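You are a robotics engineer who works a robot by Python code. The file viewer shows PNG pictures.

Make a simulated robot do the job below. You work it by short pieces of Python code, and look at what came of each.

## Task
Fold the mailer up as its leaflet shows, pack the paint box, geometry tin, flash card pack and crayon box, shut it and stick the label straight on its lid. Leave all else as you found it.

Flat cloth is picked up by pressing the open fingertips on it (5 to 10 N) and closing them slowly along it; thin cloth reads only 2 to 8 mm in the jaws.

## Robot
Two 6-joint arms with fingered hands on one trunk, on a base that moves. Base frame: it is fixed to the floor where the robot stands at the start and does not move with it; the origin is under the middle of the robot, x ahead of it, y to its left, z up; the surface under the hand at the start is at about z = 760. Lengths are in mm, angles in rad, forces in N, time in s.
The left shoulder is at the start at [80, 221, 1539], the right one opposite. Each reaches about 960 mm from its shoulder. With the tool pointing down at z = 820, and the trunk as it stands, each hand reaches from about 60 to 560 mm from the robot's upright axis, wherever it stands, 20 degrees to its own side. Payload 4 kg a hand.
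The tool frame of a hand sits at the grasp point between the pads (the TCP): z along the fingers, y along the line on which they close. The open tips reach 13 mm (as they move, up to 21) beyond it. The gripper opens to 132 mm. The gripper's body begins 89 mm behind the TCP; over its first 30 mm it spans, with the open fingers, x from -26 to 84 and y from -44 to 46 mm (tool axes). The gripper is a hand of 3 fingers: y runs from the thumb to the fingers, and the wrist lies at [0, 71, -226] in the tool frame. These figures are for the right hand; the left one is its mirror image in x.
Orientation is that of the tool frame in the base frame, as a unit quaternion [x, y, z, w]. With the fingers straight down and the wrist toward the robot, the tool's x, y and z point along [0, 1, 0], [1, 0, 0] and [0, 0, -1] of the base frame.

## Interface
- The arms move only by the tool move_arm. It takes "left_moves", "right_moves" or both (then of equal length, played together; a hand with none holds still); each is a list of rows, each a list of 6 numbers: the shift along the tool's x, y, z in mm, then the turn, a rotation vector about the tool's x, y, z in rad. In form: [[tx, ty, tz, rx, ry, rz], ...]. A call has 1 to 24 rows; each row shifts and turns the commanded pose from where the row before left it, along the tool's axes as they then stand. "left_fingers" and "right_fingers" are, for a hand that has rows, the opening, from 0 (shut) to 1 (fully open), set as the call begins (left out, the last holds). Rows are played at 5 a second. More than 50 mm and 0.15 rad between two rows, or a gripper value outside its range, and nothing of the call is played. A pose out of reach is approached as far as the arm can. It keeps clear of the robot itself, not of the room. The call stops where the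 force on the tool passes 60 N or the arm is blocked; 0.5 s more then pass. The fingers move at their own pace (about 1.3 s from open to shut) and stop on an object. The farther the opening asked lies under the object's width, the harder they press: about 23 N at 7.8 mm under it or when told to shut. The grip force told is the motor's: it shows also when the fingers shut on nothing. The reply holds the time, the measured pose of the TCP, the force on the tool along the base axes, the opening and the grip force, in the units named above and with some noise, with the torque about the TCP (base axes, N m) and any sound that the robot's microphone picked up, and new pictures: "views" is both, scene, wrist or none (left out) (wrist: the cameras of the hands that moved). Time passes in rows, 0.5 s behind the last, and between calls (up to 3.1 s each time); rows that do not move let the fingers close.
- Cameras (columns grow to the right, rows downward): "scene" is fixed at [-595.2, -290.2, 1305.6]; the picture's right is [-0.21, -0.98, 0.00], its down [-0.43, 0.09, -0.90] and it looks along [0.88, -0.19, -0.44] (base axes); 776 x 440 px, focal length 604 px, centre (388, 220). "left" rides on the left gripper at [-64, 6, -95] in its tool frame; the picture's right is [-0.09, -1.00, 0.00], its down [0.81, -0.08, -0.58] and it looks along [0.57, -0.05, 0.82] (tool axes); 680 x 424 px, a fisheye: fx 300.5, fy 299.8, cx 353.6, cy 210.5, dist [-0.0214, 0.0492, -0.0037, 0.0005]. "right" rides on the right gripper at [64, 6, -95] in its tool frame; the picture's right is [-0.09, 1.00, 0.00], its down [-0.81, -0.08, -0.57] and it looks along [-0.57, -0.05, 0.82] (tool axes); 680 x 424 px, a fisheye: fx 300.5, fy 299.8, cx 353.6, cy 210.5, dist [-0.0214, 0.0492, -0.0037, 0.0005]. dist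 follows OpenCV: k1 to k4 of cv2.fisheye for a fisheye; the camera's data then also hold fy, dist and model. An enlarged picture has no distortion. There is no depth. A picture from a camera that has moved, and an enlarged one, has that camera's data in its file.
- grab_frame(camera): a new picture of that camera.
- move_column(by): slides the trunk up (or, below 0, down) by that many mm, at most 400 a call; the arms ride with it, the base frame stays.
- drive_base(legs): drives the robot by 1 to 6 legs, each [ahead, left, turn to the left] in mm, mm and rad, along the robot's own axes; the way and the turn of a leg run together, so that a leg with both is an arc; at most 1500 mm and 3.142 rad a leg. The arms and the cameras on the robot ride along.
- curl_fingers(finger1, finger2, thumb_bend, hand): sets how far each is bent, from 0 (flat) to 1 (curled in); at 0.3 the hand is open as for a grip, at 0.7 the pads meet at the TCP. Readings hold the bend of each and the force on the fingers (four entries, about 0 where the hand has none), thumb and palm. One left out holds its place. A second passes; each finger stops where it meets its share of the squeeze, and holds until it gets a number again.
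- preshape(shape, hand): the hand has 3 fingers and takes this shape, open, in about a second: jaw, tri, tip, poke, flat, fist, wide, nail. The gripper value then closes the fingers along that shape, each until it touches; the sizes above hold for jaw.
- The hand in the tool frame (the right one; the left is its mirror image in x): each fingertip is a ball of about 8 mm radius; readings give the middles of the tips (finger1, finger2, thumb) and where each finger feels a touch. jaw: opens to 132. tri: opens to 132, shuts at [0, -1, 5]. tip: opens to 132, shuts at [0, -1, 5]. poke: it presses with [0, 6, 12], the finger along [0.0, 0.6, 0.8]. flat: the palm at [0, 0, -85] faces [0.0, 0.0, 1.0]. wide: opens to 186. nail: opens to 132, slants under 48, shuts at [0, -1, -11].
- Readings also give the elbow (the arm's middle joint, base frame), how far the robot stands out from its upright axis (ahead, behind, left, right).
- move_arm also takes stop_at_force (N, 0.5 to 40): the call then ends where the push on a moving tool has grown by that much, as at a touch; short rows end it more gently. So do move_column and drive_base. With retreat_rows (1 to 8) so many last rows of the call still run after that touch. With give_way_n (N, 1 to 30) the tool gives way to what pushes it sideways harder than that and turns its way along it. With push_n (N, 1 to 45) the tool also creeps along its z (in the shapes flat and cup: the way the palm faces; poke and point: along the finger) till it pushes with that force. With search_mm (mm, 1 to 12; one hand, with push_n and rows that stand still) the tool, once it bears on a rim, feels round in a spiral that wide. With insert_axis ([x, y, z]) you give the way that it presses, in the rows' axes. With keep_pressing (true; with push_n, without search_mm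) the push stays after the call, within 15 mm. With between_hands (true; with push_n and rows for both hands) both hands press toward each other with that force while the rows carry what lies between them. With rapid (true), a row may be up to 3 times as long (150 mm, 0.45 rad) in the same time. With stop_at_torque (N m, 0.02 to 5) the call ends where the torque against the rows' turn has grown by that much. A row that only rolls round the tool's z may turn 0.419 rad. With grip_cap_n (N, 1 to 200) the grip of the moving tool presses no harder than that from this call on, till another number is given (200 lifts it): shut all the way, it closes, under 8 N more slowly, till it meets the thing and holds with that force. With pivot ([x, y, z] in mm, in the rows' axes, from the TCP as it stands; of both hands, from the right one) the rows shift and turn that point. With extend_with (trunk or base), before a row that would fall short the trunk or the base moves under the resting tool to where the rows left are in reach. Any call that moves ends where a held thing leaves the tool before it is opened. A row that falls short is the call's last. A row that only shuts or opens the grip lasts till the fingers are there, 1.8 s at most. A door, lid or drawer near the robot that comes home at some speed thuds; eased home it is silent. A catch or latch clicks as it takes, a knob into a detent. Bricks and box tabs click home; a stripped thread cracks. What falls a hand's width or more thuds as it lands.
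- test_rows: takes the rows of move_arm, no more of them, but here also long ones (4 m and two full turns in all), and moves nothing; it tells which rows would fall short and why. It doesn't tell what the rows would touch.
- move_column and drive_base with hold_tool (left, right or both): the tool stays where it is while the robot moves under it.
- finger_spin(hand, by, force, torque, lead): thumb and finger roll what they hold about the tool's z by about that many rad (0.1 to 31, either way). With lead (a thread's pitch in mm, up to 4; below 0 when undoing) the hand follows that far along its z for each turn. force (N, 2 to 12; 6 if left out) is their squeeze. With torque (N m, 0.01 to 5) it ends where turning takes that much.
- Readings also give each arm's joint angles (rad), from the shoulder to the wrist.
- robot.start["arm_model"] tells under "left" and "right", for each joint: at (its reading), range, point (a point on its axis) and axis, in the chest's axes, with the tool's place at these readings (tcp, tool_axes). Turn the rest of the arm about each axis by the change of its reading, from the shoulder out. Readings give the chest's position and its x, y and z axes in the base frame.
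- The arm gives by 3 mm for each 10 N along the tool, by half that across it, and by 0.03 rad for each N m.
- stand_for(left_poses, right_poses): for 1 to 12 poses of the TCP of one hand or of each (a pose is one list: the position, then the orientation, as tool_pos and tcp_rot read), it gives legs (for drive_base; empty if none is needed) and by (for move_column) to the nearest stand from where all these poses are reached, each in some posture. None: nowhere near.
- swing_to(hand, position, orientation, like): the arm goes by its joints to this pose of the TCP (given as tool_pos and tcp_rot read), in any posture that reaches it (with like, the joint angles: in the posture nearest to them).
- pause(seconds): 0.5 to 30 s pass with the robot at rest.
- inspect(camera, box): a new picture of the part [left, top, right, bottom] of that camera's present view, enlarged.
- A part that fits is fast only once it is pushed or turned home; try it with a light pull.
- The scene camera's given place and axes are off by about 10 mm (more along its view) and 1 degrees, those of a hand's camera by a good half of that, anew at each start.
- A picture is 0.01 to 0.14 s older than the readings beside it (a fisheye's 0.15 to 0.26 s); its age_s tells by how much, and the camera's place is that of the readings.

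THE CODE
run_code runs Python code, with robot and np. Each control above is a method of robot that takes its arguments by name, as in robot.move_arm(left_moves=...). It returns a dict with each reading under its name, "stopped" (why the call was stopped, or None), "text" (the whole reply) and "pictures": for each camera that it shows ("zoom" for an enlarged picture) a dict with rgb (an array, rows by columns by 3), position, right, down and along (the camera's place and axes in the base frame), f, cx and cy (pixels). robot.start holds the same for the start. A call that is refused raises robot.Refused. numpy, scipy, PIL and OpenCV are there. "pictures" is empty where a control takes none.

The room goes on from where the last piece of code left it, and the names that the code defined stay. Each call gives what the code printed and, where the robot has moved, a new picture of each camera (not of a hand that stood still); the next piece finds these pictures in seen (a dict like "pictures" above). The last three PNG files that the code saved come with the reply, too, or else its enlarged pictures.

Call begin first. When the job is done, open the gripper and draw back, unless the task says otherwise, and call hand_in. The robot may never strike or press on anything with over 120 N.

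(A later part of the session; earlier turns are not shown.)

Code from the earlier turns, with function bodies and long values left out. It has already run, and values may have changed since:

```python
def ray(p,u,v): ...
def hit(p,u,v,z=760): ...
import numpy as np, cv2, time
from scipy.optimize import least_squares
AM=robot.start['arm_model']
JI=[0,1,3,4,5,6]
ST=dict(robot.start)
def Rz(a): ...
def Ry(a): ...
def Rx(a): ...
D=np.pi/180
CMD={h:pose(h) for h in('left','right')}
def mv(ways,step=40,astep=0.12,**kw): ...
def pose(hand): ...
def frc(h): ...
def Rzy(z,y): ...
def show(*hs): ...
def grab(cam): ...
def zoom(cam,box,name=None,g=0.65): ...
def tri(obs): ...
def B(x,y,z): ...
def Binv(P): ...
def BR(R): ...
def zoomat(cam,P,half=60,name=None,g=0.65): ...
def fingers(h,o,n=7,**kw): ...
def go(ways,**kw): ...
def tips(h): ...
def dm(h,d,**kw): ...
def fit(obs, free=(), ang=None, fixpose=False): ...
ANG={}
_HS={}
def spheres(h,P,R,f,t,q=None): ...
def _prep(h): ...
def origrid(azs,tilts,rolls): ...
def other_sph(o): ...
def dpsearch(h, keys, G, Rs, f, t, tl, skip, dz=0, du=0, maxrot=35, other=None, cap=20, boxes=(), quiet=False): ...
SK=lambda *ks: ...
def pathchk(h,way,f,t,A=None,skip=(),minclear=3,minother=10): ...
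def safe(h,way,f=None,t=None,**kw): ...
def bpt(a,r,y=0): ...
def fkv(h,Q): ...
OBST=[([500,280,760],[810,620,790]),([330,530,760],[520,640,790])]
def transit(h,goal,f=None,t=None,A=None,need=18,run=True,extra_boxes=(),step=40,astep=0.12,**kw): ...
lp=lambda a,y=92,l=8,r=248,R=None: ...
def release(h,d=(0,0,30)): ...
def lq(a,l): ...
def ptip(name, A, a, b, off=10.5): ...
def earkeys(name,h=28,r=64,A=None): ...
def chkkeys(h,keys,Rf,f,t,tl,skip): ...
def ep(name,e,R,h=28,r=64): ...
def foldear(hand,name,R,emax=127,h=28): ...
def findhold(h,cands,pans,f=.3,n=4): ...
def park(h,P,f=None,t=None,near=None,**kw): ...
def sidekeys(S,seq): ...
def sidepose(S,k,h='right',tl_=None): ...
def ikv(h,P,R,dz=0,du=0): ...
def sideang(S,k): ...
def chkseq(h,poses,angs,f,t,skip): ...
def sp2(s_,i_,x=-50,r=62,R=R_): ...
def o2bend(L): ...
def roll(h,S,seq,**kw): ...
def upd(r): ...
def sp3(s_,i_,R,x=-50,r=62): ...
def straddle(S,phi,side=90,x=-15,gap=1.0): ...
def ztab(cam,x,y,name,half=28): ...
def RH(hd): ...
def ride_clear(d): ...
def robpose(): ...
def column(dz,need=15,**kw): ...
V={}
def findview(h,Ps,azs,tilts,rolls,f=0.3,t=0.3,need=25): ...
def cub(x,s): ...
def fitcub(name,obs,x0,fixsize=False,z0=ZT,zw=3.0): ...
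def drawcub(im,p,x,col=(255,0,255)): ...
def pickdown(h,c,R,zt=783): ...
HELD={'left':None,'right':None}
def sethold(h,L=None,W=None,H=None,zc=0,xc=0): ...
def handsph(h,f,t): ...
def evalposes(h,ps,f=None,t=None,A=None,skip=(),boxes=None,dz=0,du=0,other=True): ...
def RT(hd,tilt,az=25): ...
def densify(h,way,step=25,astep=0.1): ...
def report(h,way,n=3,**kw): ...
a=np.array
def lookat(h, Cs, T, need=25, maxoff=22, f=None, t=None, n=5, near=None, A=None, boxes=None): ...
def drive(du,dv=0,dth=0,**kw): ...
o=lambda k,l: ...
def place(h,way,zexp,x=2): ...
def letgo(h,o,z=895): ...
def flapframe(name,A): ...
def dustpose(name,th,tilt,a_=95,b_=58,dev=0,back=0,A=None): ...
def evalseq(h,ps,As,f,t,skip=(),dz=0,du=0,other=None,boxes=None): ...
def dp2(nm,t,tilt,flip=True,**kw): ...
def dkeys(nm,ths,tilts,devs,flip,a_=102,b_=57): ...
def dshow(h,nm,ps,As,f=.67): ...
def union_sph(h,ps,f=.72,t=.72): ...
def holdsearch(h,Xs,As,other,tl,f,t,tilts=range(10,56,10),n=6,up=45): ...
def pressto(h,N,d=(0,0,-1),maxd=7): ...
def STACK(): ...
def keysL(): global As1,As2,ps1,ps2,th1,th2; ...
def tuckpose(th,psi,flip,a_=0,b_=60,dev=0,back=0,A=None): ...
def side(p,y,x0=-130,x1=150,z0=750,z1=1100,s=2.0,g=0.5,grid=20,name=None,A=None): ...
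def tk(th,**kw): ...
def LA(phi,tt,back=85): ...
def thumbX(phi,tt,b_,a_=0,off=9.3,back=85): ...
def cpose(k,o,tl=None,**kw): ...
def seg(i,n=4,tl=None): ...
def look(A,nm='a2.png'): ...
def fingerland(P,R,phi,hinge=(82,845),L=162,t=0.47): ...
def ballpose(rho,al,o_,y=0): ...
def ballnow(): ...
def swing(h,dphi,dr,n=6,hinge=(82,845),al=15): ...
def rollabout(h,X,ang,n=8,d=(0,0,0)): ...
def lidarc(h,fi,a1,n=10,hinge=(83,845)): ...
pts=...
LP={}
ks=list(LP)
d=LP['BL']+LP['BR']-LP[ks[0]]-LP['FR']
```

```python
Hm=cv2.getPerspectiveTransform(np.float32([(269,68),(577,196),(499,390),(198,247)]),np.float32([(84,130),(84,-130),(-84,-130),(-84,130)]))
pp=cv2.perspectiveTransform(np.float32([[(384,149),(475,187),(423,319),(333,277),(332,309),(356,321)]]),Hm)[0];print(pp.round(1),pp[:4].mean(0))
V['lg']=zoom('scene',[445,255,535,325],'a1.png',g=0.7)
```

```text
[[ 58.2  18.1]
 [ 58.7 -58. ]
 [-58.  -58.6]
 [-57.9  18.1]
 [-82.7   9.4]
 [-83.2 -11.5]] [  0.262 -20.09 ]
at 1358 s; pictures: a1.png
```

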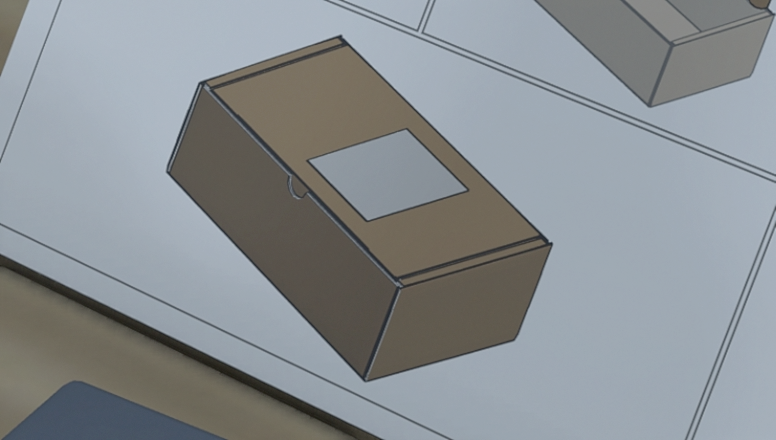

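```python
print(a(AM['right']['range'])[JI])
def ikd(h,P,R,du=0,dv=0,dz=0):
    q,mg,ed,E,W=ikv(h,a(P,float)-[0,dv,0],a(R),dz,du);return q,mg,ed,E+[0,dv,0],W+[0,dv,0]
def labR(yaw,beta,psi=0,flip=False):
    # label frame: long axis at yaw, far end down by beta; tool yawed by psi within the label plane
    Q=Rz(yaw*D)@Ry(beta*D);n=Q@a([0,0,1.]);z=Q@Rz(psi*D)@a([1.,0,0]);return Rzy(z,-n if flip else n)
Pp=a([327,-320.5,838.5]);Pl=B(-45,-20,884)
for psi in(0,-25,25):
  print('psi',psi)
  for du,dv in((0,0),(0,-120),(-80,-160),(-160,-160),(-240,-160)):
    s=''
    for dz in(-250,-150,-50):
        q,mg,ed,E,W=ikd('right',[Pp,Pp-[70,7,0],Pl],[labR(5.6,0,psi)]*2+[labR(-2,22,psi)],du,dv,dz)
        s+=' | dz%d mg %s ed %s Ez %d'%(dz,mg.round(2),ed.round(),E[:2,2].min())
    print(du,dv,s)
```

```text
[[-1.867  1.867]
 [-1.152  2.164]
 [ 0.035  2.566]
 [-2.862  2.862]
 [-2.007  2.007]
 [-3.002  3.002]]
psi 0
0 0  | dz-250 mg [0.32 0.23 0.12] ed [ 72. 175. 199.] Ez 945 | dz-150 mg [0.33 0.23 0.39] ed [ 82. 173. 204.] Ez 1033 | dz-50 mg [0.33 0.23 0.65] ed [100. 170. 204.] Ez 1112
0 -120  | dz-250 mg [-0.19 -0.49  0.13] ed [ 99. 338. 199.] Ez 1001 | dz-150 mg [-0.19 -0.49  0.38] ed [102. 318. 194.] Ez 1074 | dz-50 mg [-0.19 -0.49  0.61] ed [107. 289. 195.] Ez 1140
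-80 -160  | dz-250 mg [ 0.33 -0.1   0.26] ed [171. 217. 238.] Ez 942 | dz-150 mg [ 0.36 -0.1   0.5 ] ed [166. 207. 232.] Ez 1031 | dz-50 mg [ 0.11 -0.1   0.73] ed [159. 191. 239.] Ez 1111
-160 -160  | dz-250 mg [0.45 0.34 0.37] ed [149. 158. 277.] Ez 906 | dz-150 mg [0.44 0.36 0.62] ed [151. 155. 273.] Ez 1002 | dz-50 mg [0.15 0.1  0.65] ed [164. 151. 288.] Ez 1092
-240 -160  | dz-250 mg [0.62 0.47 0.5 ] ed [176. 146. 323.] Ez 889 | dz-150 mg [0.48 0.44 0.77] ed [182. 150. 324.] Ez 988 | dz-50 mg [ 0.17  0.15 -1.  ] ed [209. 166. 353.] Ez 1086
psi -25
0 0  | dz-250 mg [-0.08 -0.36 -0.14] ed [ 30. 140. 202.] Ez 988 | dz-150 mg [-0.08 -0.36  0.1 ] ed [ 41. 141. 198.] Ez 1064 | dz-50 mg [-0.08 -0.36  0.36] ed [ 58. 144. 199.] Ez 1133
0 -120  | dz-250 mg [ 0.18 -0.04 -0.06] ed [300. 406. 222.] Ez 960 | dz-150 mg [ 0.18 -0.04  0.18] ed [283. 381. 220.] Ez 1044 | dz-50 mg [ 0.18 -0.04  0.5 ] ed [254. 340. 228.] Ez 1120
-80 -160  | dz-250 mg [0.41 0.33 0.11] ed [224. 291. 266.] Ez 915 | dz-150 mg [0.7  0.39 0.39] ed [217. 276. 269.] Ez 1009 | dz-50 mg [ 0.74  0.39 -1.  ] ed [204. 249. 281.] Ez 1097
-160 -160  | dz-250 mg [0.54 0.42 0.27] ed [187. 215. 310.] Ez 894 | dz-150 mg [ 0.84  0.71 -1.  ] ed [188. 209. 326.] Ez 992 | dz-50 mg [ 0.66  0.75 -1.  ] ed [194. 199. 315.] Ez 1087
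-240 -160  | dz-250 mg [ 0.71  0.55 -1.  ] ed [201. 185. 367.] Ez 886 | dz-150 mg [ 0.78  0.82 -1.  ] ed [205. 186. 357.] Ez 986 | dz-50 mg [ 0.56  0.62 -1.  ] ed [229. 195. 345.] Ez 1087
psi 25
0 0  | dz-250 mg [0.25 0.02 0.23] ed [122. 150. 213.] Ez 902 | dz-150 mg [0.43 0.22 0.48] ed [129. 152. 222.] Ez 999 | dz-50 mg [0.62 0.39 0.78] ed [157. 166. 220.] Ez 1090
0 -120  | dz-250 mg [0.29 0.12 0.41] ed [ 20. 115. 198.] Ez 949 | dz-150 mg [0.29 0.12 0.69] ed [ 34. 120. 199.] Ez 1035 | dz-50 mg [0.29 0.12 0.73] ed [ 67. 129. 199.] Ez 1114
-80 -160  | dz-250 mg [0.38 0.2  0.48] ed [ 72.   5. 224.] Ez 923 | dz-150 mg [0.6  0.2  0.75] ed [ 81.  18. 216.] Ez 1016 | dz-50 mg [0.6  0.2  0.86] ed [110.  53. 218.] Ez 1101
-160 -160  | dz-250 mg [0.52 0.4  0.55] ed [130.  75. 262.] Ez 896 | dz-150 mg [0.78 0.68 0.82] ed [138.  85. 252.] Ez 994 | dz-50 mg [0.59 0.66 0.78] ed [171. 117. 260.] Ez 1088
-240 -160  | dz-250 mg [0.7  0.54 0.63] ed [197. 138. 310.] Ez 886 | dz-150 mg [0.76 0.79 0.91] ed [204. 146. 303.] Ez 986 | dz-50 mg [0.54 0.6  0.64] ed [242. 181. 323.] Ez 1087
at 1358 s; pictures: none, as the robot has not moved
```

```python
fingers('right',45/132,6)
safe('left',[(CMD['left'][0]+[0,0,60],CMD['left'][1])])
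drive(0,-200);drive(-165,0);column(-150);show()
```

```text
left OK clear (76.2, 'wrist', 'WALL', '1/4') other (126, 'arm', 'wrist') elbow 233 margin 0.45 err 0 ok
{'left': (66, 'wrist-WALL'), 'right': (87, 'ttip-front')}
robot (array([ -34.7, -204.8]), -0.001) None
settled (array([ -34.7, -204.6]), -0.001)
{'left': (99, ''), 'right': (99, '')}
robot (array([-200.4, -199.4]), 0.0) None
settled (array([-201. , -199.5]), 0.0)
{'left': (96, 'ttip-front'), 'right': (99, '')}
chest [-199.9 -199.6 1363.7] None
left P [244.6 169.6 918.3] z [ 0.31 -0.56 -0.77] y [-0.88  0.14 -0.46] F [-0.3  0.2 -1. ] open 130.8 grip 0.1 ff [0.1, 0.1, 0.1, 0.0, 0.0, 0.1] q [ 0.88 -0.01  1.91  1.25 -1.56  2.4 ]
right P [ 136.4 -138.1  809.2] z [ 0.7   0.11 -0.7 ] y [ 0.67 -0.45  0.59] F [ 0.1 -0.7  0.8] open 45.9 grip 0.1 ff [0.0, 0.0, 0.1, 0.0, 0.0, 0.0] q [-1.   -0.3   2.03  0.12 -1.34  1.26]
at 1371 s; pictures: scene, right, left
```

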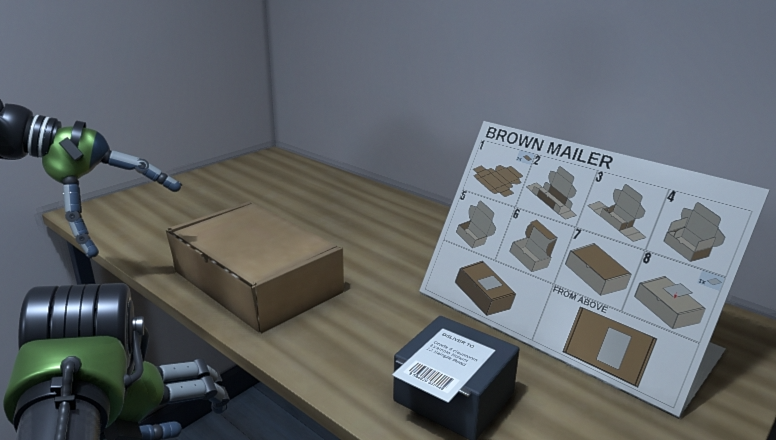

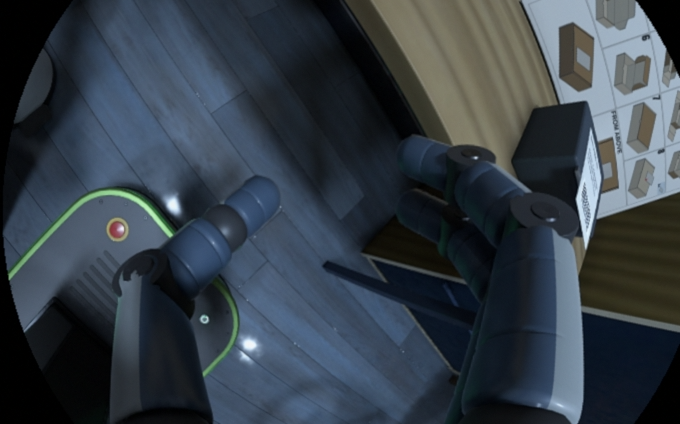

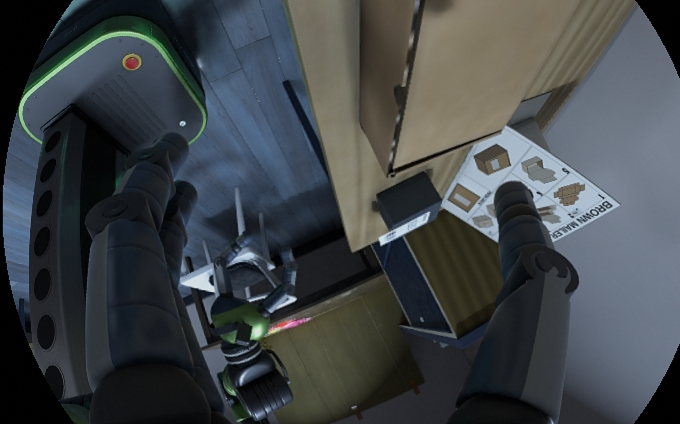

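```python
RL=labR(5.6,0);Le=(LP['FL(near-left)']+LP['FR'])/2;print(Le)
fingers('right',30/132,4)
pre=(Le+RL[:,2]*(-35),RL)
transit('right',pre,need=18)
show('right')
V['r1']=zoom('right',[240,60,480,260],'a1.png',g=0.5)
V['sl']=zoom('scene',[340,305,530,440],'a2.png',g=0.6)
```

```text
[ 316.163 -321.585  838.643]
right transit rows 10 legs 2 min clear 16
right P [ 281.6 -325.7  838.6] z [1.  0.1 0. ] y [-0. -0.  1.] F [ 1.1  0.7 -0.3] open 30.0 grip 0.1 ff [0.0, 0.0, 0.1, 0.1, 0.0, 0.1] q [-0.4  -0.47  1.85 -0.44 -0.57  0.57]
at 1376 s; pictures: scene, right, a1.png, a2.png
```

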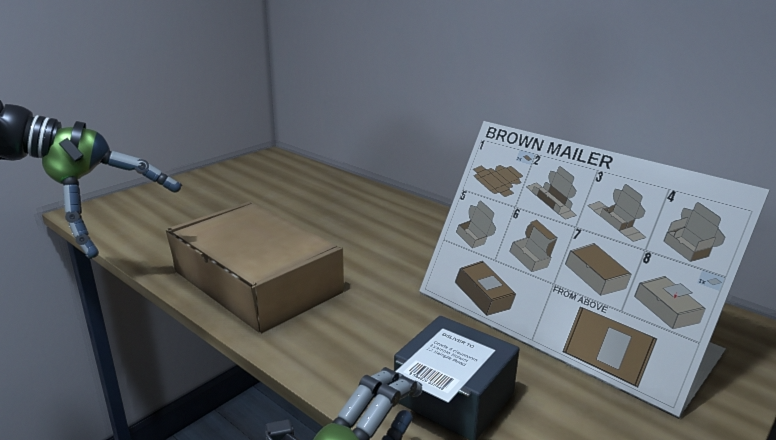

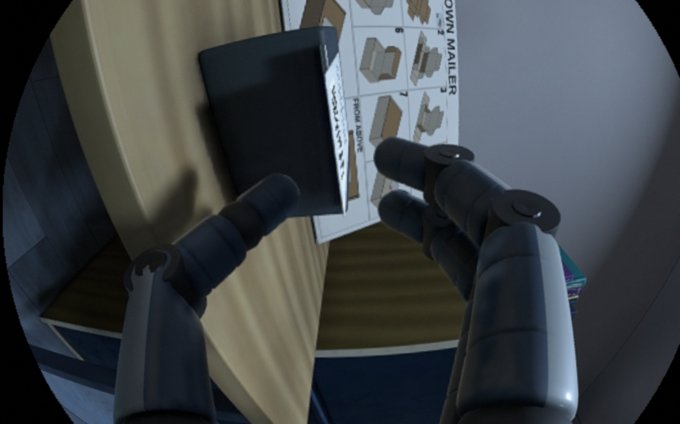

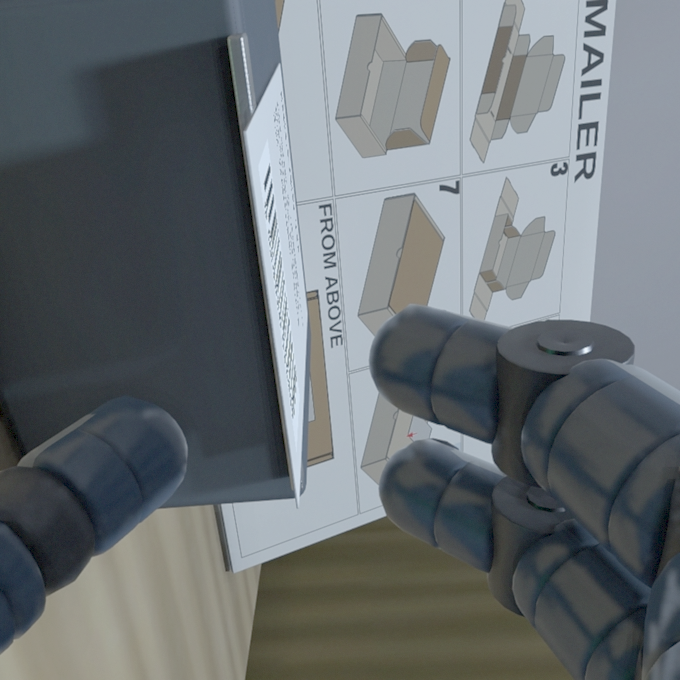

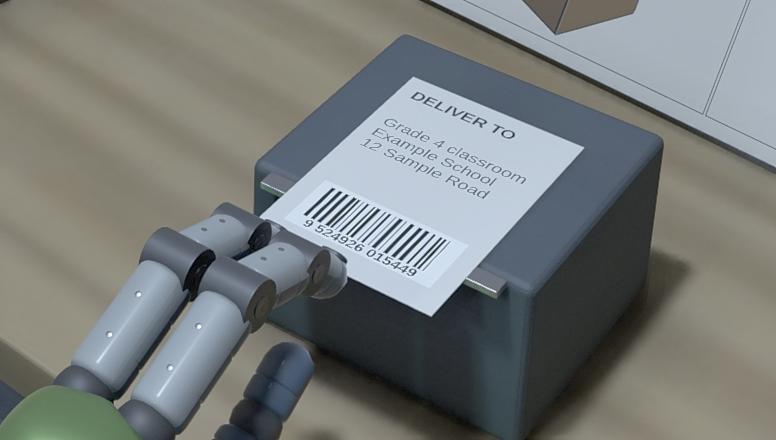

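```python
for k,uv,i in(('FL(near-left)',(245,133),1),('FR',(298,506),1),('BL',(280,64),1),('barL_front',(232,37),1)):
    X,e=tri([(V['r1'],*uv),pts[k][1]]);X2,e2=tri([(V['r1'],*uv),pts[k][1]]+pts[k][2:]+[pts[k][0]]);print(k,X.round(1),e,X2.round(1),e2)
```

```text
FL(near-left) [ 310.9 -280.9  836.8] [0.7, 0.3] [ 313.  -282.6  837.8] [12.7, 7.7, 3.2, 9.1]
FR [ 318.7 -356.2  837.5] [4.6, 2.8] [ 320.1 -358.6  838.1] [11.8, 6.4, 4.6, 10.4]
BL [ 425.3 -270.4  836.8] [2.0, 2.2] [ 426.3 -271.9  837.6] [5.2, 8.7, 3.8, 6.6]
barL_front [ 332.9 -266.7  834.3] [2.2, 1.2] [ 335.3 -268.3  835.3] [11.8, 8.8, 2.5, 8.9]
at 1376 s; pictures: none, as the robot has not moved
```

```python
Le=a([315.2,-319.3,837.9])
r=go({'right':[(Le+RL[:,2]*(-10),RL)]},step=8)
r=go({'right':[(Le+RL[:,2]*7,RL)]},step=3,stop_at_force=2.5);show('right')
V['r1']=zoom('right',[240,60,480,260],'a3.png',g=0.5)
fingers('right',0,8,grip_cap_n=12);show('right');print(tips('right').round(1))
V['r2']=zoom('right',[240,20,480,260],'a1.png',g=0.5)
V['sl']=zoom('scene',[340,305,530,440],'a2.png',g=0.6)
```

```text
right P [ 322.7 -318.4  837.7] z [1.   0.09 0.  ] y [-0. -0.  1.] F [-0.6 -0.7  0.2] open 30.0 grip 0.2 ff [0.1, 0.0, 0.0, 0.0, 0.1, 0.1] q [-0.35 -0.37  1.78 -0.36 -0.58  0.47]
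right P [ 323.  -318.   837.9] z [1.   0.09 0.  ] y [-0. -0.  1.] F [ 0.2 -0.2 -0.1] open 0.0 grip 12.4 ff [5.1, 4.5, 0.0, 0.1, 9.6, 0.0] q [-0.35 -0.37  1.78 -0.36 -0.58  0.47]
[[ 327.3 -305.8  841.9]
 [ 328.8 -329.7  843.2]
 [ 325.6 -317.9  829.8]]
at 1382 s; pictures: scene, right, a3.png, a1.png, a2.png
```

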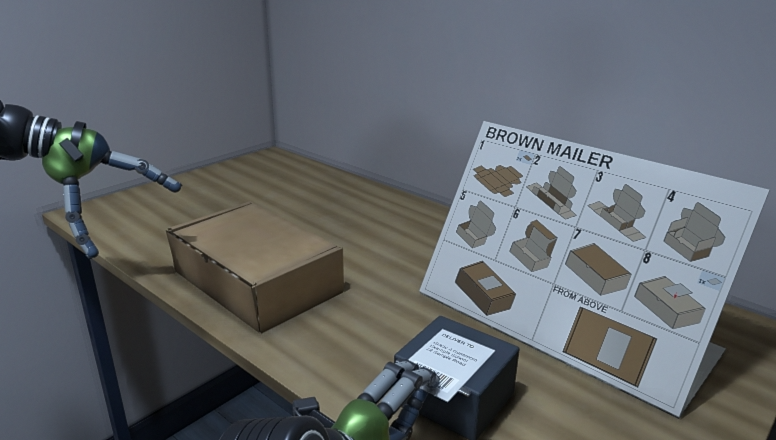

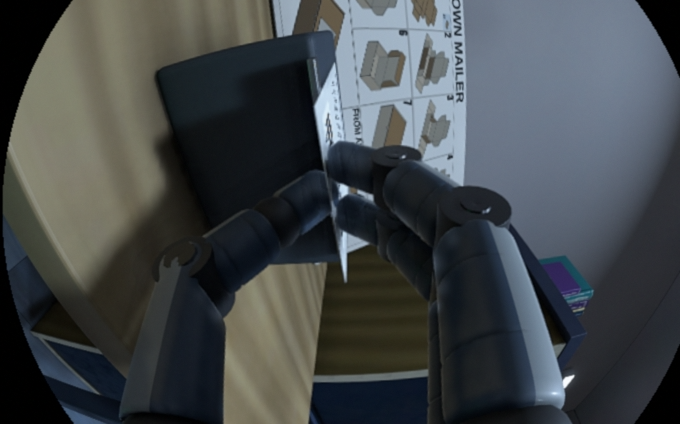

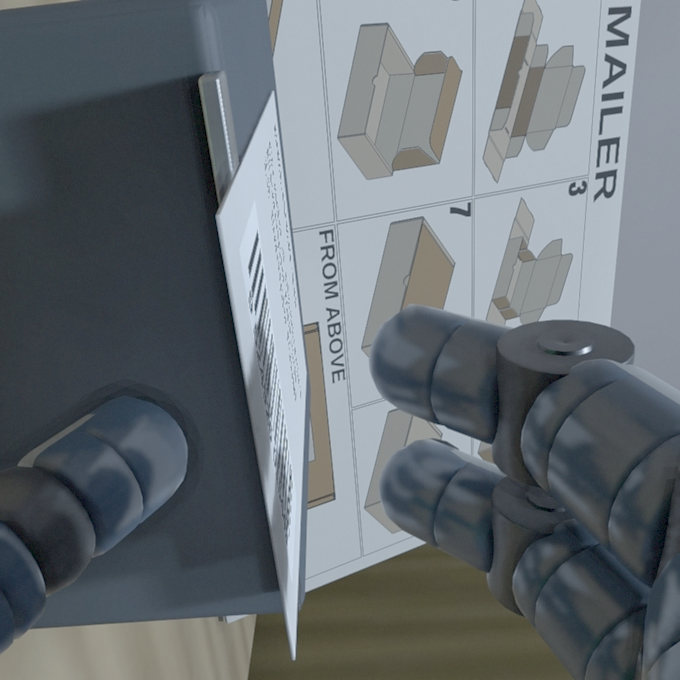

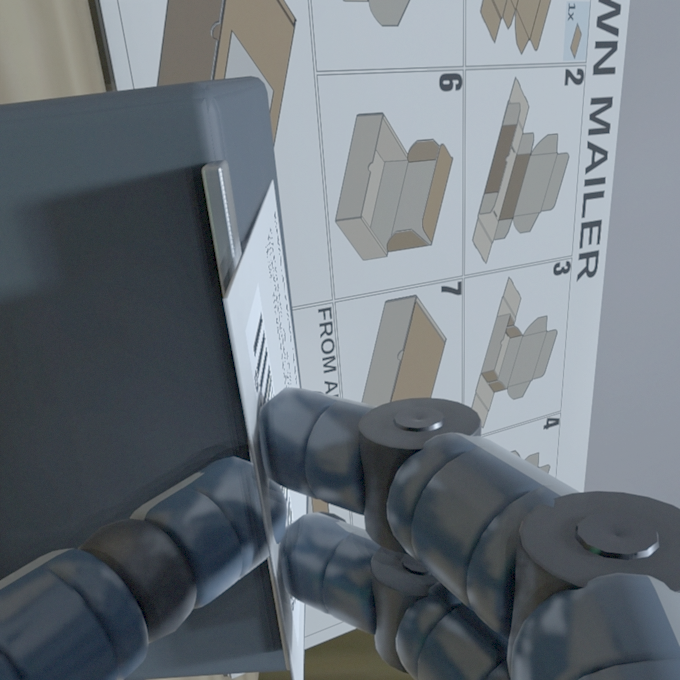

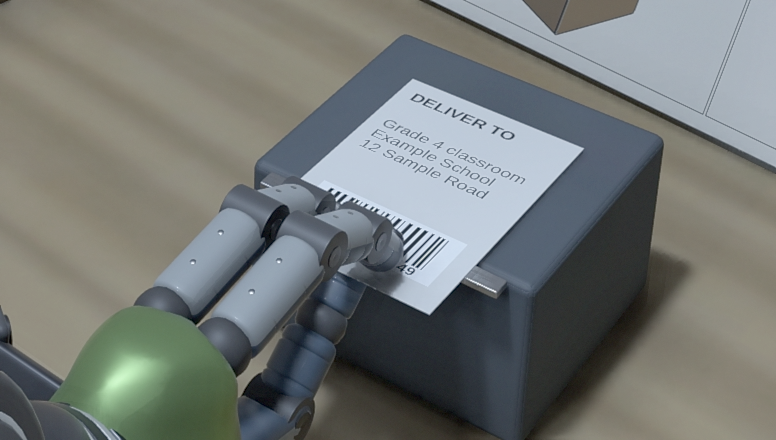

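```python
r=mv({'right':[(CMD['right'][0]-RL[:,2]*6+[0,0,6],RL)]},step=1.5,stop_at_force=5);upd(robot.pause(seconds=0.5));show('right');print(ST['right_fingertips'])
V['r2']=zoom('right',[240,20,480,260],'a1.png',g=0.5)
V['sl']=zoom('scene',[340,305,530,440],'a2.png',g=0.6)
```

```text
right P [ 317.5 -318.   844.1] z [1.   0.09 0.  ] y [-0. -0.  1.] F [ 0.4  0.2 -0.1] open 0.0 grip 11.8 ff [4.9, 4.6, 0.1, 0.0, 9.4, 0.0] q [-0.36 -0.38  1.81 -0.36 -0.6   0.48]
[[11.8, 3.9, 5.5], [-12.2, 5.3, 4.7], [-0.2, -8.1, 2.6]]
at 1384 s; pictures: scene, right, a1.png, a2.png
```

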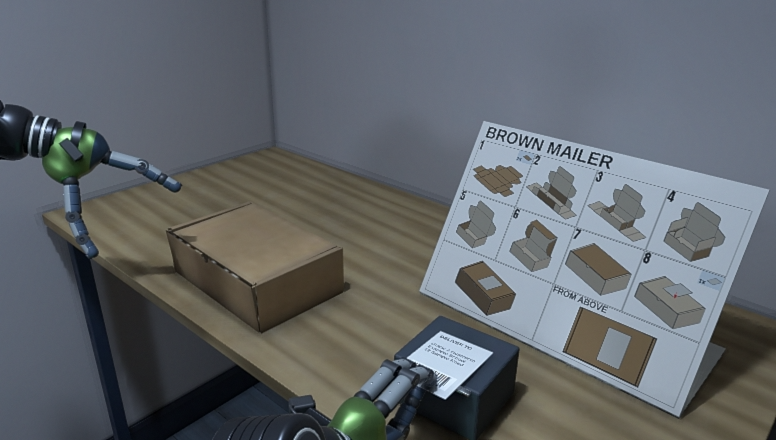

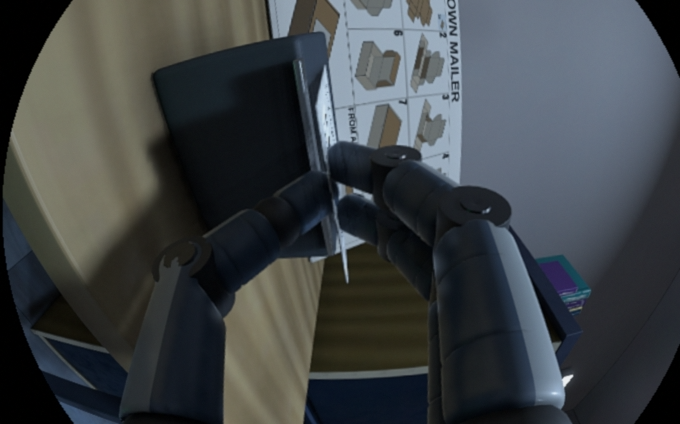

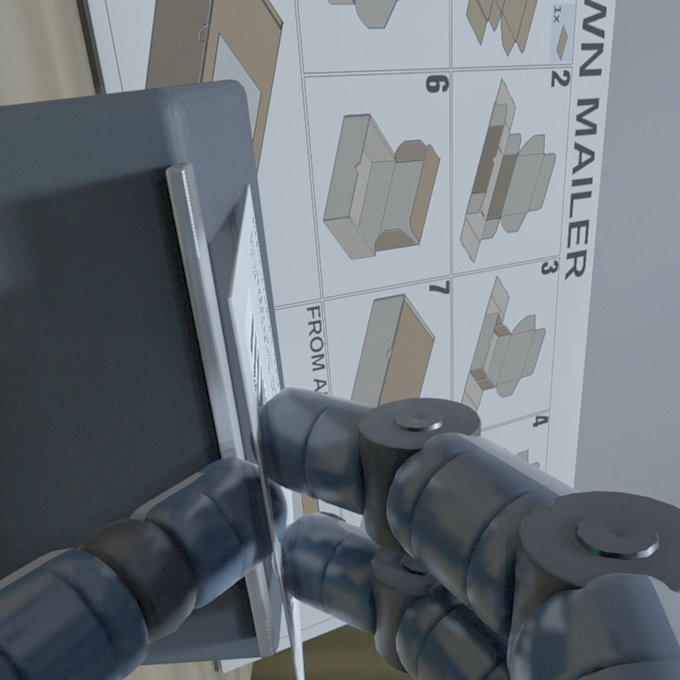

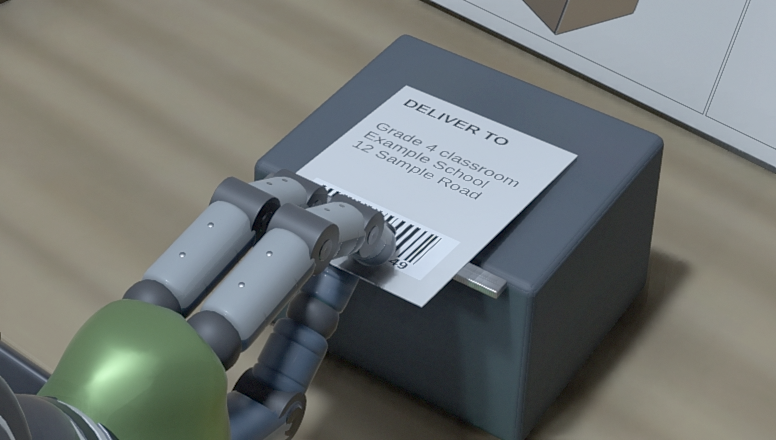

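```python
r=mv({'right':[(CMD['right'][0]-RL[:,2]*10+[0,0,45],RL)]},step=4,stop_at_force=5);upd(robot.pause(seconds=1));show('right');print(ST['right_fingertips'])
V['r2']=zoom('right',[220,40,460,300],'a1.png',g=0.5)
V['sl']=zoom('scene',[340,295,530,430],'a2.png',g=0.6)
```

```text
right P [ 306.1 -321.   889.3] z [1.  0.1 0. ] y [-0. -0.  1.] F [-0.1 -0.9 -1.1] open 0.0 grip 12.1 ff [5.4, 4.8, 0.0, 0.0, 10.1, 0.1] q [-0.37 -0.44  1.98 -0.32 -0.71  0.43]
[[11.8, 3.9, 5.5], [-12.2, 5.3, 4.7], [-0.2, -8.1, 2.6]]
at 1388 s; pictures: scene, right, a1.png, a2.png
```

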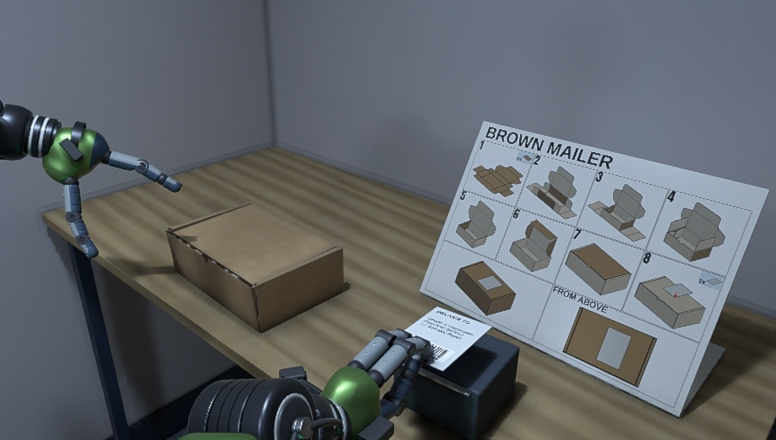

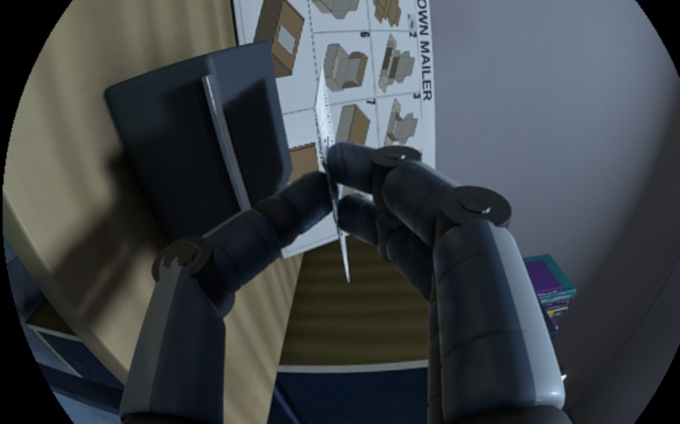

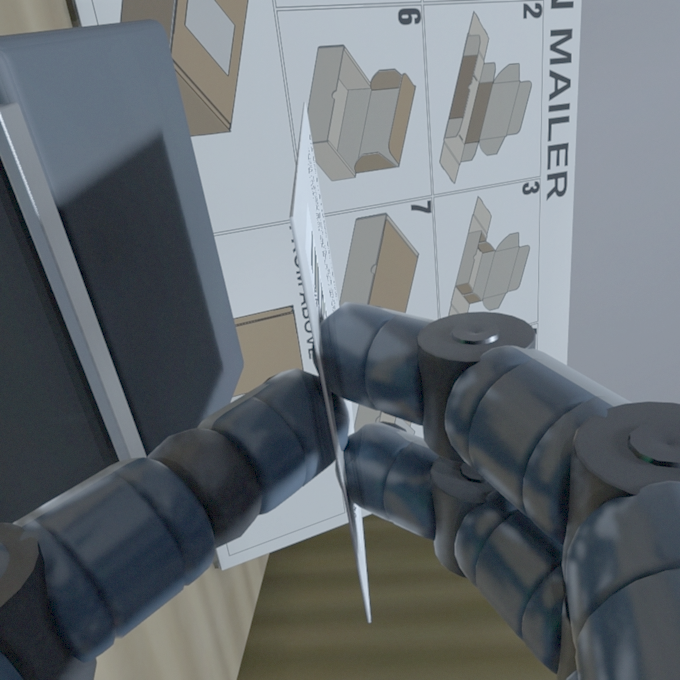

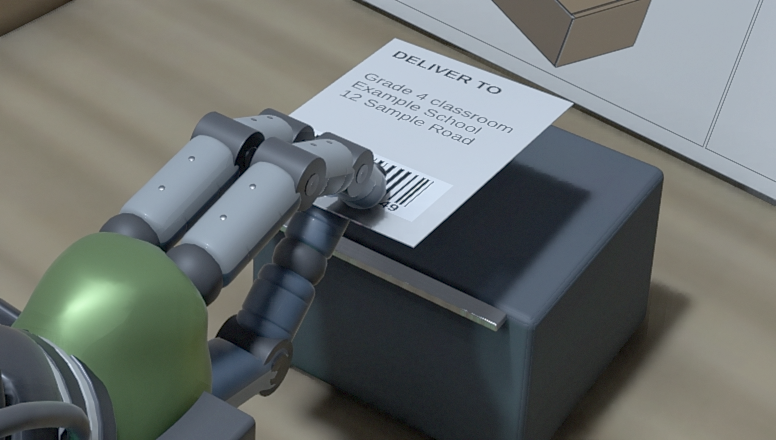

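```python
HELD['right']=(a([(x,-4,z) for x in np.linspace(-36,36,5) for z in np.linspace(-4,104,8)]),5);_HS.clear()
safe('left',[(CMD['left'][0]+[0,10,90],CMD['left'][1])])
way=[(a([270,-300,950.]),labR(4,8)),(a([190,-125,965.]),labR(-2,20))]
report('right',way,n=4)
safe('right',way,step=20,astep=0.06)
drive(165,0);drive(0,203);show()
```

```text
left OK clear (99,) other (289, 'arm', 'wrist') elbow 241 margin 0.36 err 0 ok
0 [ 294. -313.  909.] tilt 87 hd 5 [-0.41 -0.45  2.07 -0.32 -0.85  0.44] mg 0.50 49 tmid-DISP 181
4 [ 250. -256.  954.] tilt 79 hd 2 [-0.74 -0.4   2.26 -0.43 -1.33  0.69] mg 0.30 80 held-DISP 215
8 [ 210. -169.  961.] tilt 73 hd -1 [-1.06 -0.21  2.2  -0.5  -1.67  0.94] mg 0.33 86 held-DISP 213
10 [ 190. -125.  965.] tilt 70 hd -2 [-1.17 -0.09  2.13 -0.5  -1.8   1.03] mg 0.20 85 wrist-OTHER 202
min mg 0.20 ed 181 clear 49 tmid-DISP jump 0.15
right OK clear (44.3, 'tmid', 'DISP', '1/18') other (95, 'wrist', 'arm') elbow 179 margin 0.2 err 0 ok
{'left': (99, ''), 'right': (97, 'held-sideR')}
robot (array([ -35.6, -203.1]), 0.001) None
settled (array([ -35.7, -203.1]), 0.001)
{'left': (57, 'wrist-WALL'), 'right': (74, 'held-stripR')}
robot (array([-37.2,   1.6]), 0.001) None
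settled (array([-37.2,   1.5]), 0.001)
left P [ 413.   380.9 1008.2] z [ 0.31 -0.56 -0.77] y [-0.88  0.14 -0.46] F [-0.9  0.4  0.1] open 130.8 grip 0.0 ff [0.0, 0.1, 0.0, 0.0, 0.1, 0.0] q [ 0.9   0.09  2.07  1.27 -1.66  2.65]
right P [358.9  77.2 966.4] z [ 0.94 -0.03 -0.35] y [ 0.35 -0.01  0.94] F [-0.2  0.5  0.4] open 0.0 grip 12.1 ff [5.3, 4.9, 0.0, 0.0, 10.1, 0.1] q [-1.18 -0.09  2.14 -0.5  -1.82  1.03]
at 1400 s; pictures: scene, right, left
```

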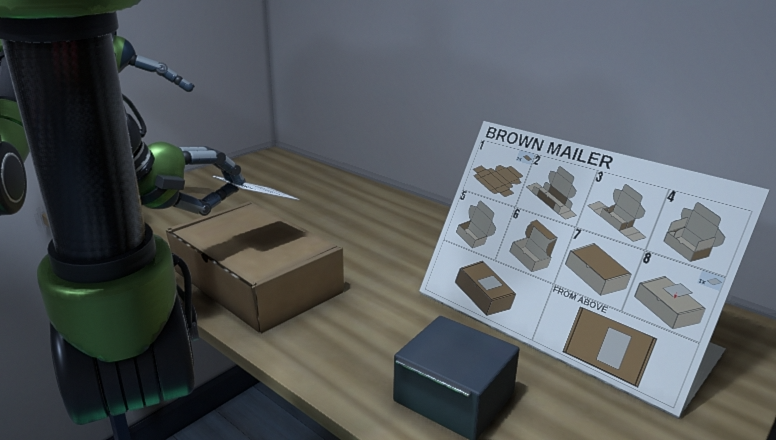

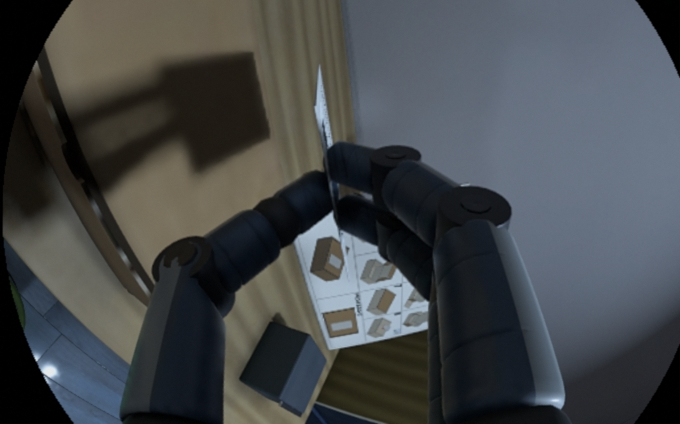

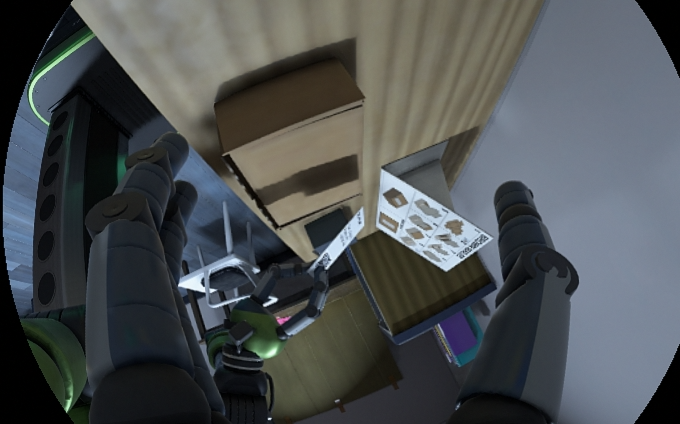

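```python
R0=BR(labR(0,20.5))
r=go({'right':[(B(-40,-20,912),R0)]},step=10)
V['A']=zoom('left',[200,60,400,300],'a1.png',g=0.55)
V['S']=zoom('scene',[160,180,360,340],'a2.png',g=0.55)
print(Binv(V['A']['position']))
L=lookat('left',[B(40,60,1110),B(60,40,1120),B(20,90,1110),B(70,80,1100),B(70,0,1120)],B(0,-20,850),need=30,maxoff=14)
```

```text
[ -17.645  380.624 1056.319]
1.41 [ 396.  129. 1020.] (-60, 40, 150) 35 0.18 212 [ 0.3  -0.08  2.27  1.46 -1.82  1.82]
1.51 [ 413.  137. 1011.] (-45, 40, 135) 33 0.25 197 [ 0.28 -0.12  2.3   1.34 -1.76  1.66]
1.64 [ 427.  150. 1004.] (-30, 40, 120) 31 0.22 185 [ 0.25 -0.16  2.34  1.18 -1.7   1.54]
at 1402 s; pictures: scene, right, a1.png, a2.png
```

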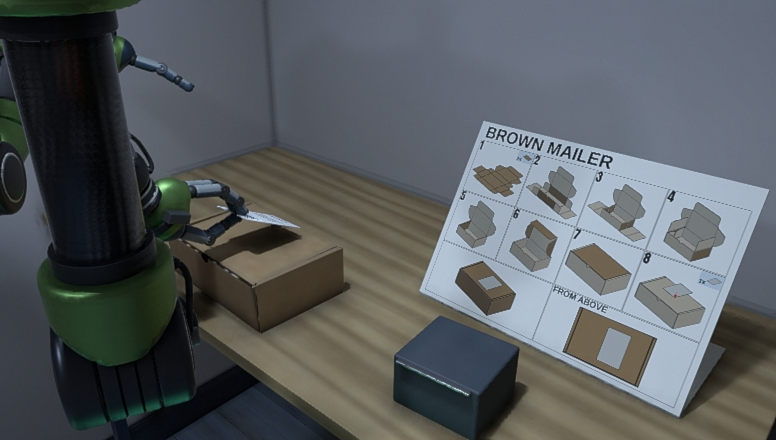

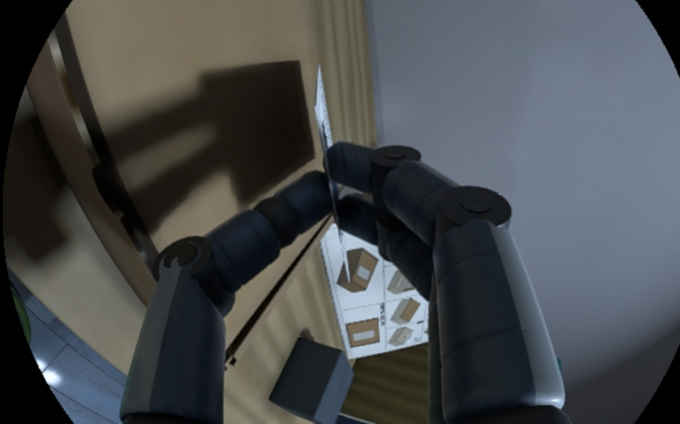

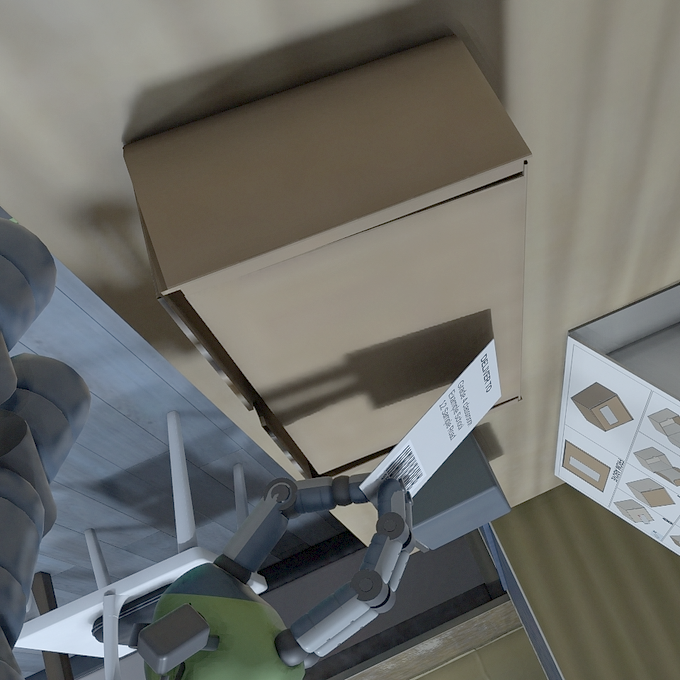

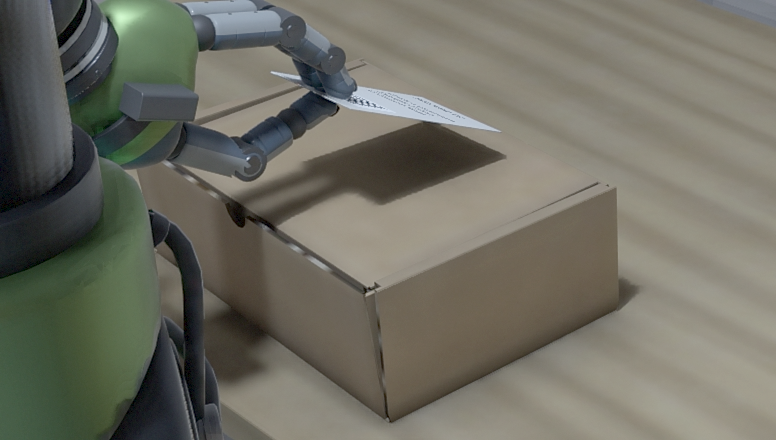

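```python
transit('left',L[1],need=25)
upd(robot.pause(seconds=0.5))
p=grab('left');print(Binv(p['position']))
V['B']=zoomat('left',B(0,0,850),175,'a1.png',g=0.55)
V['B2']=zoomat('left',B(0,-20,880),95,'a2.png',g=0.55)
```

```text
left transit rows 13 legs 1 min clear 32
[  13.364   88.621 1111.513]
at 1407 s; pictures: scene, left, a1.png, a2.png
```

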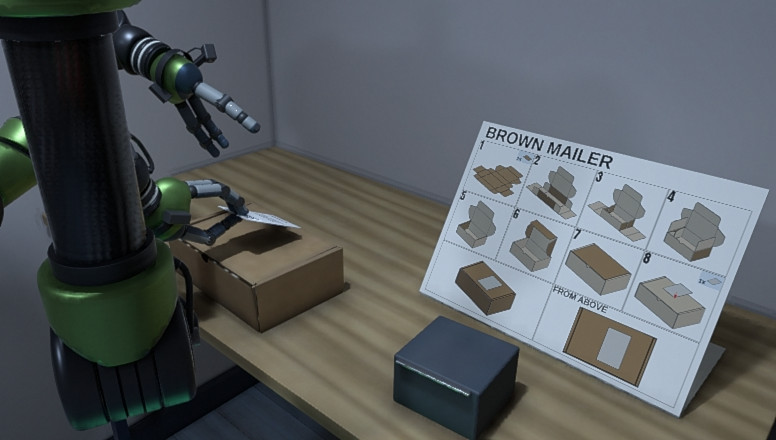

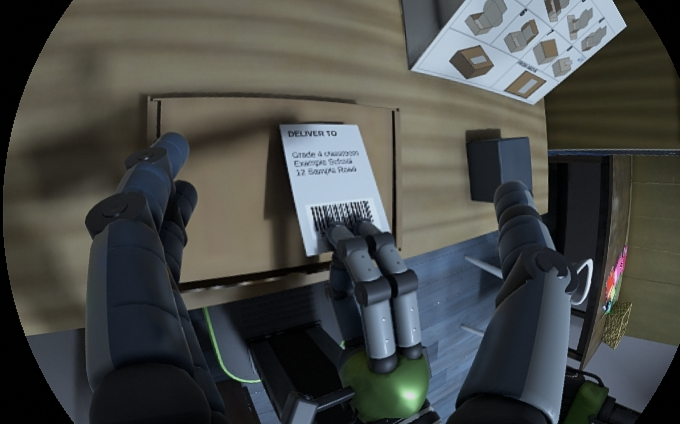

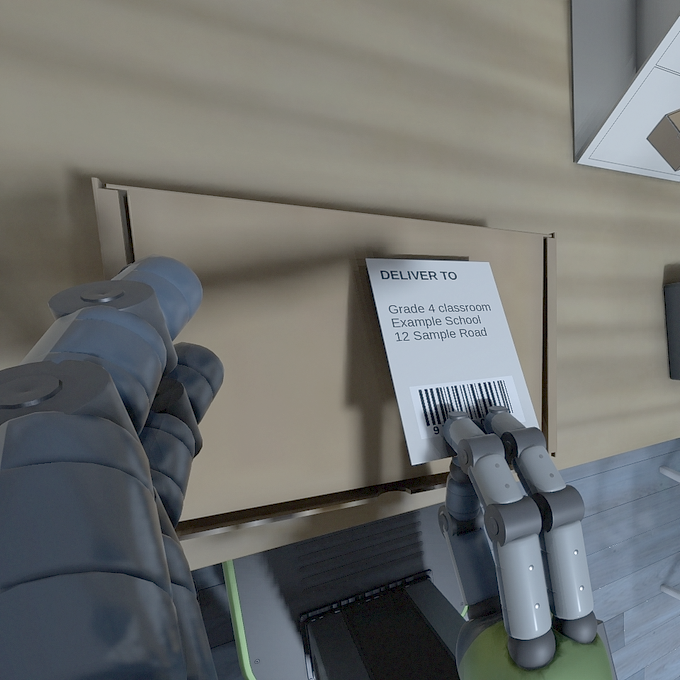

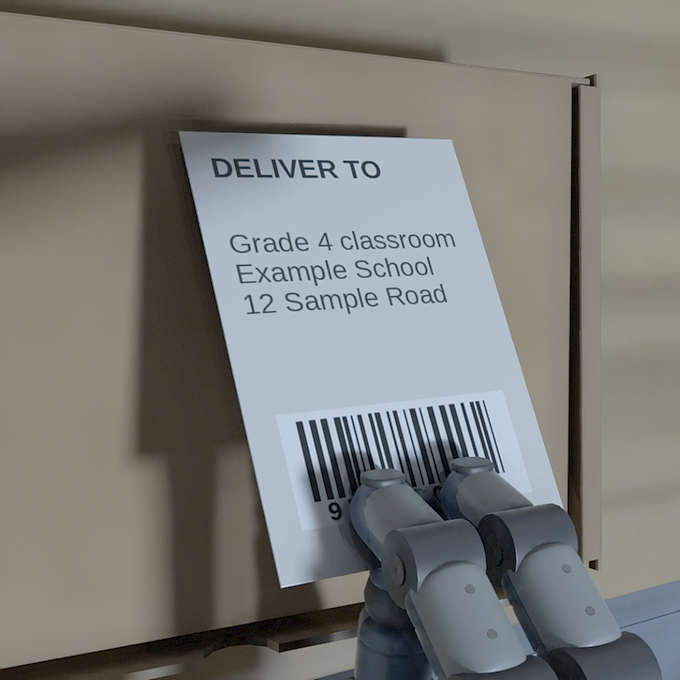

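```python
fit([(V['B'],(83,130,846),(92,177)),(V['B'],(83,-130,846),(555,233)),(V['B'],(-83,-130,846),(557,456)),(V['B2'],(83,-130,846),(598,74)),(V['B2'],(-83,-130,846),(599,569)),
(V['A'],(83,130,846),(530,154)),(V['A'],(-83,130,846),(166,290)),(V['A'],(83,-130,846),(521,398)),(V['A'],(-83,130,761),(123,147)),(V['A'],(83,130,761),(454,35))])
for nm,ob in(('BLtop',[(V['B'],92,177),(V['A'],530,154)]),('BRtop',[(V['B2'],598,74),(V['A'],521,398)])):
    X,e=tri(ob);print(nm,Binv(X).round(1),e)
print('one view',[Binv(hit(V['B'],*uv,846)).round(1) for uv in((92,177),(555,233),(557,456))])
print('notch',[Binv(hit(V['B2'],*uv,845.5)).round(1) for uv in((204,655),(270,645))])
def labfit(obs,x0):
    def pt(x,s): return B(*(x[:3]+Rz(x[3]*D)@Ry(x[4]*D)@Rx(x[5]*D)@a([s[0]*57.1,s[1]*38.25,0])))
    def rs(x):
        e=[]
        for p,s,uv in obs:
            d=ray(p,*uv);w=pt(x,s)-p['position'];e+=list(w-d*(w@d))
        return a(e)
    s=least_squares(rs,a(x0,float));print('label c',s.x[:3].round(1),'yaw pitch roll',s.x[3:].round(1),'res',np.linalg.norm(s.fun.reshape(-1,3),axis=1).round(1))
    print('corners',[Binv(pt(s.x,k)).round(1) for k in((1,1),(1,-1),(-1,1),(-1,-1))]);return s.x
LX=labfit([(V['B2'],(1,1),(179,131)),(V['B2'],(1,-1),(452,140)),(V['B2'],(-1,1),(280,587)),(V['A'],(1,1),(493,339)),(V['A'],(1,-1),(501,396)),(V['A'],(-1,1),(360,489))],[5,-20,890,0,24,0])
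print(Binv(pose('right')[0]))
```

```text
box [406.9 104.3] -2.8 {} res [0.4 1.5 0.3 1.3 1.4 0.2 0.6 1.3 2.3 2.1]
BLtop [ 83.2 129.7 846. ] [0.5, 0.4]
BRtop [  82.9 -129.1  845. ] [0.6, 0.2]
one view [array([ 83.4, 129.7, 846. ]), array([  82.4, -128.2,  846. ]), array([ -82.8, -129.6,  846. ])]
notch [array([-85.6,  11.7, 845.5]), array([-86.5,  -7.7, 845.5])]
label c [  3.7 -22.5 891.8] yaw pitch roll [ 1.  27.1 -1.7] res [0.5 0.7 0.2 0.1 0.9 0.1]
corners [array([ 53.3,  16.5, 864.7]), array([ 55.7, -59.9, 866.8]), array([-48.3,  14.8, 916.8]), array([-46. , -61.6, 918.8])]
[-41.022 -21.731 912.2  ]
at 1407 s; pictures: none, as the robot has not moved
```

```python
def labframe(x): return B(*x[:3]),BR(Rz(x[3]*D)@Ry(x[4]*D)@Rx(x[5]*D))
cl,Rl=labframe(LX);P,R=pose('right');LT=(R.T@(cl-P),R.T@Rl)
def labpose(far,pitch,yaw=0,roll=0):
    Rl=BR(Rz(yaw*D)@Ry(pitch*D)@Rx(roll*D));cl=B(*far)-Rl[:,0]*57.1;R=Rl@LT[1].T;return cl-R@LT[0],R
tg=labpose((56.5,-20,851.5),25.5);print(Binv(tg[0]),tg[1][:,2])
HELD['right']=None;_HS.clear()
print(evalposes('right',[tg,labpose((56.5,-20,847),25.5)],0.69,0.69))
r=go({'right':[tg]},step=4,astep=0.02);upd(robot.pause(seconds=0.5));print(Binv(pose('right')[0]))
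V['B2']=zoomat('left',B(0,-20,870),95,'a2.png',g=0.55)
V['S']=zoom('scene',[200,195,330,285],'a1.png',g=0.55)
```

```text
[-40.251 -18.369 895.296] [ 0.946 -0.05  -0.32 ]
(array([[-1.174, -0.104,  1.92 , -0.505, -1.593,  1.175],
       [-1.174, -0.106,  1.908, -0.505, -1.581,  1.181]]), array([0.414, 0.426]), array([203.228, 203.383]), array([10.08 ,  5.604]), array(['tprox-front', 'tprox-front'], dtype=object))
[-39.295 -18.681 895.8  ]
at 1409 s; pictures: scene, right, a2.png, a1.png
```

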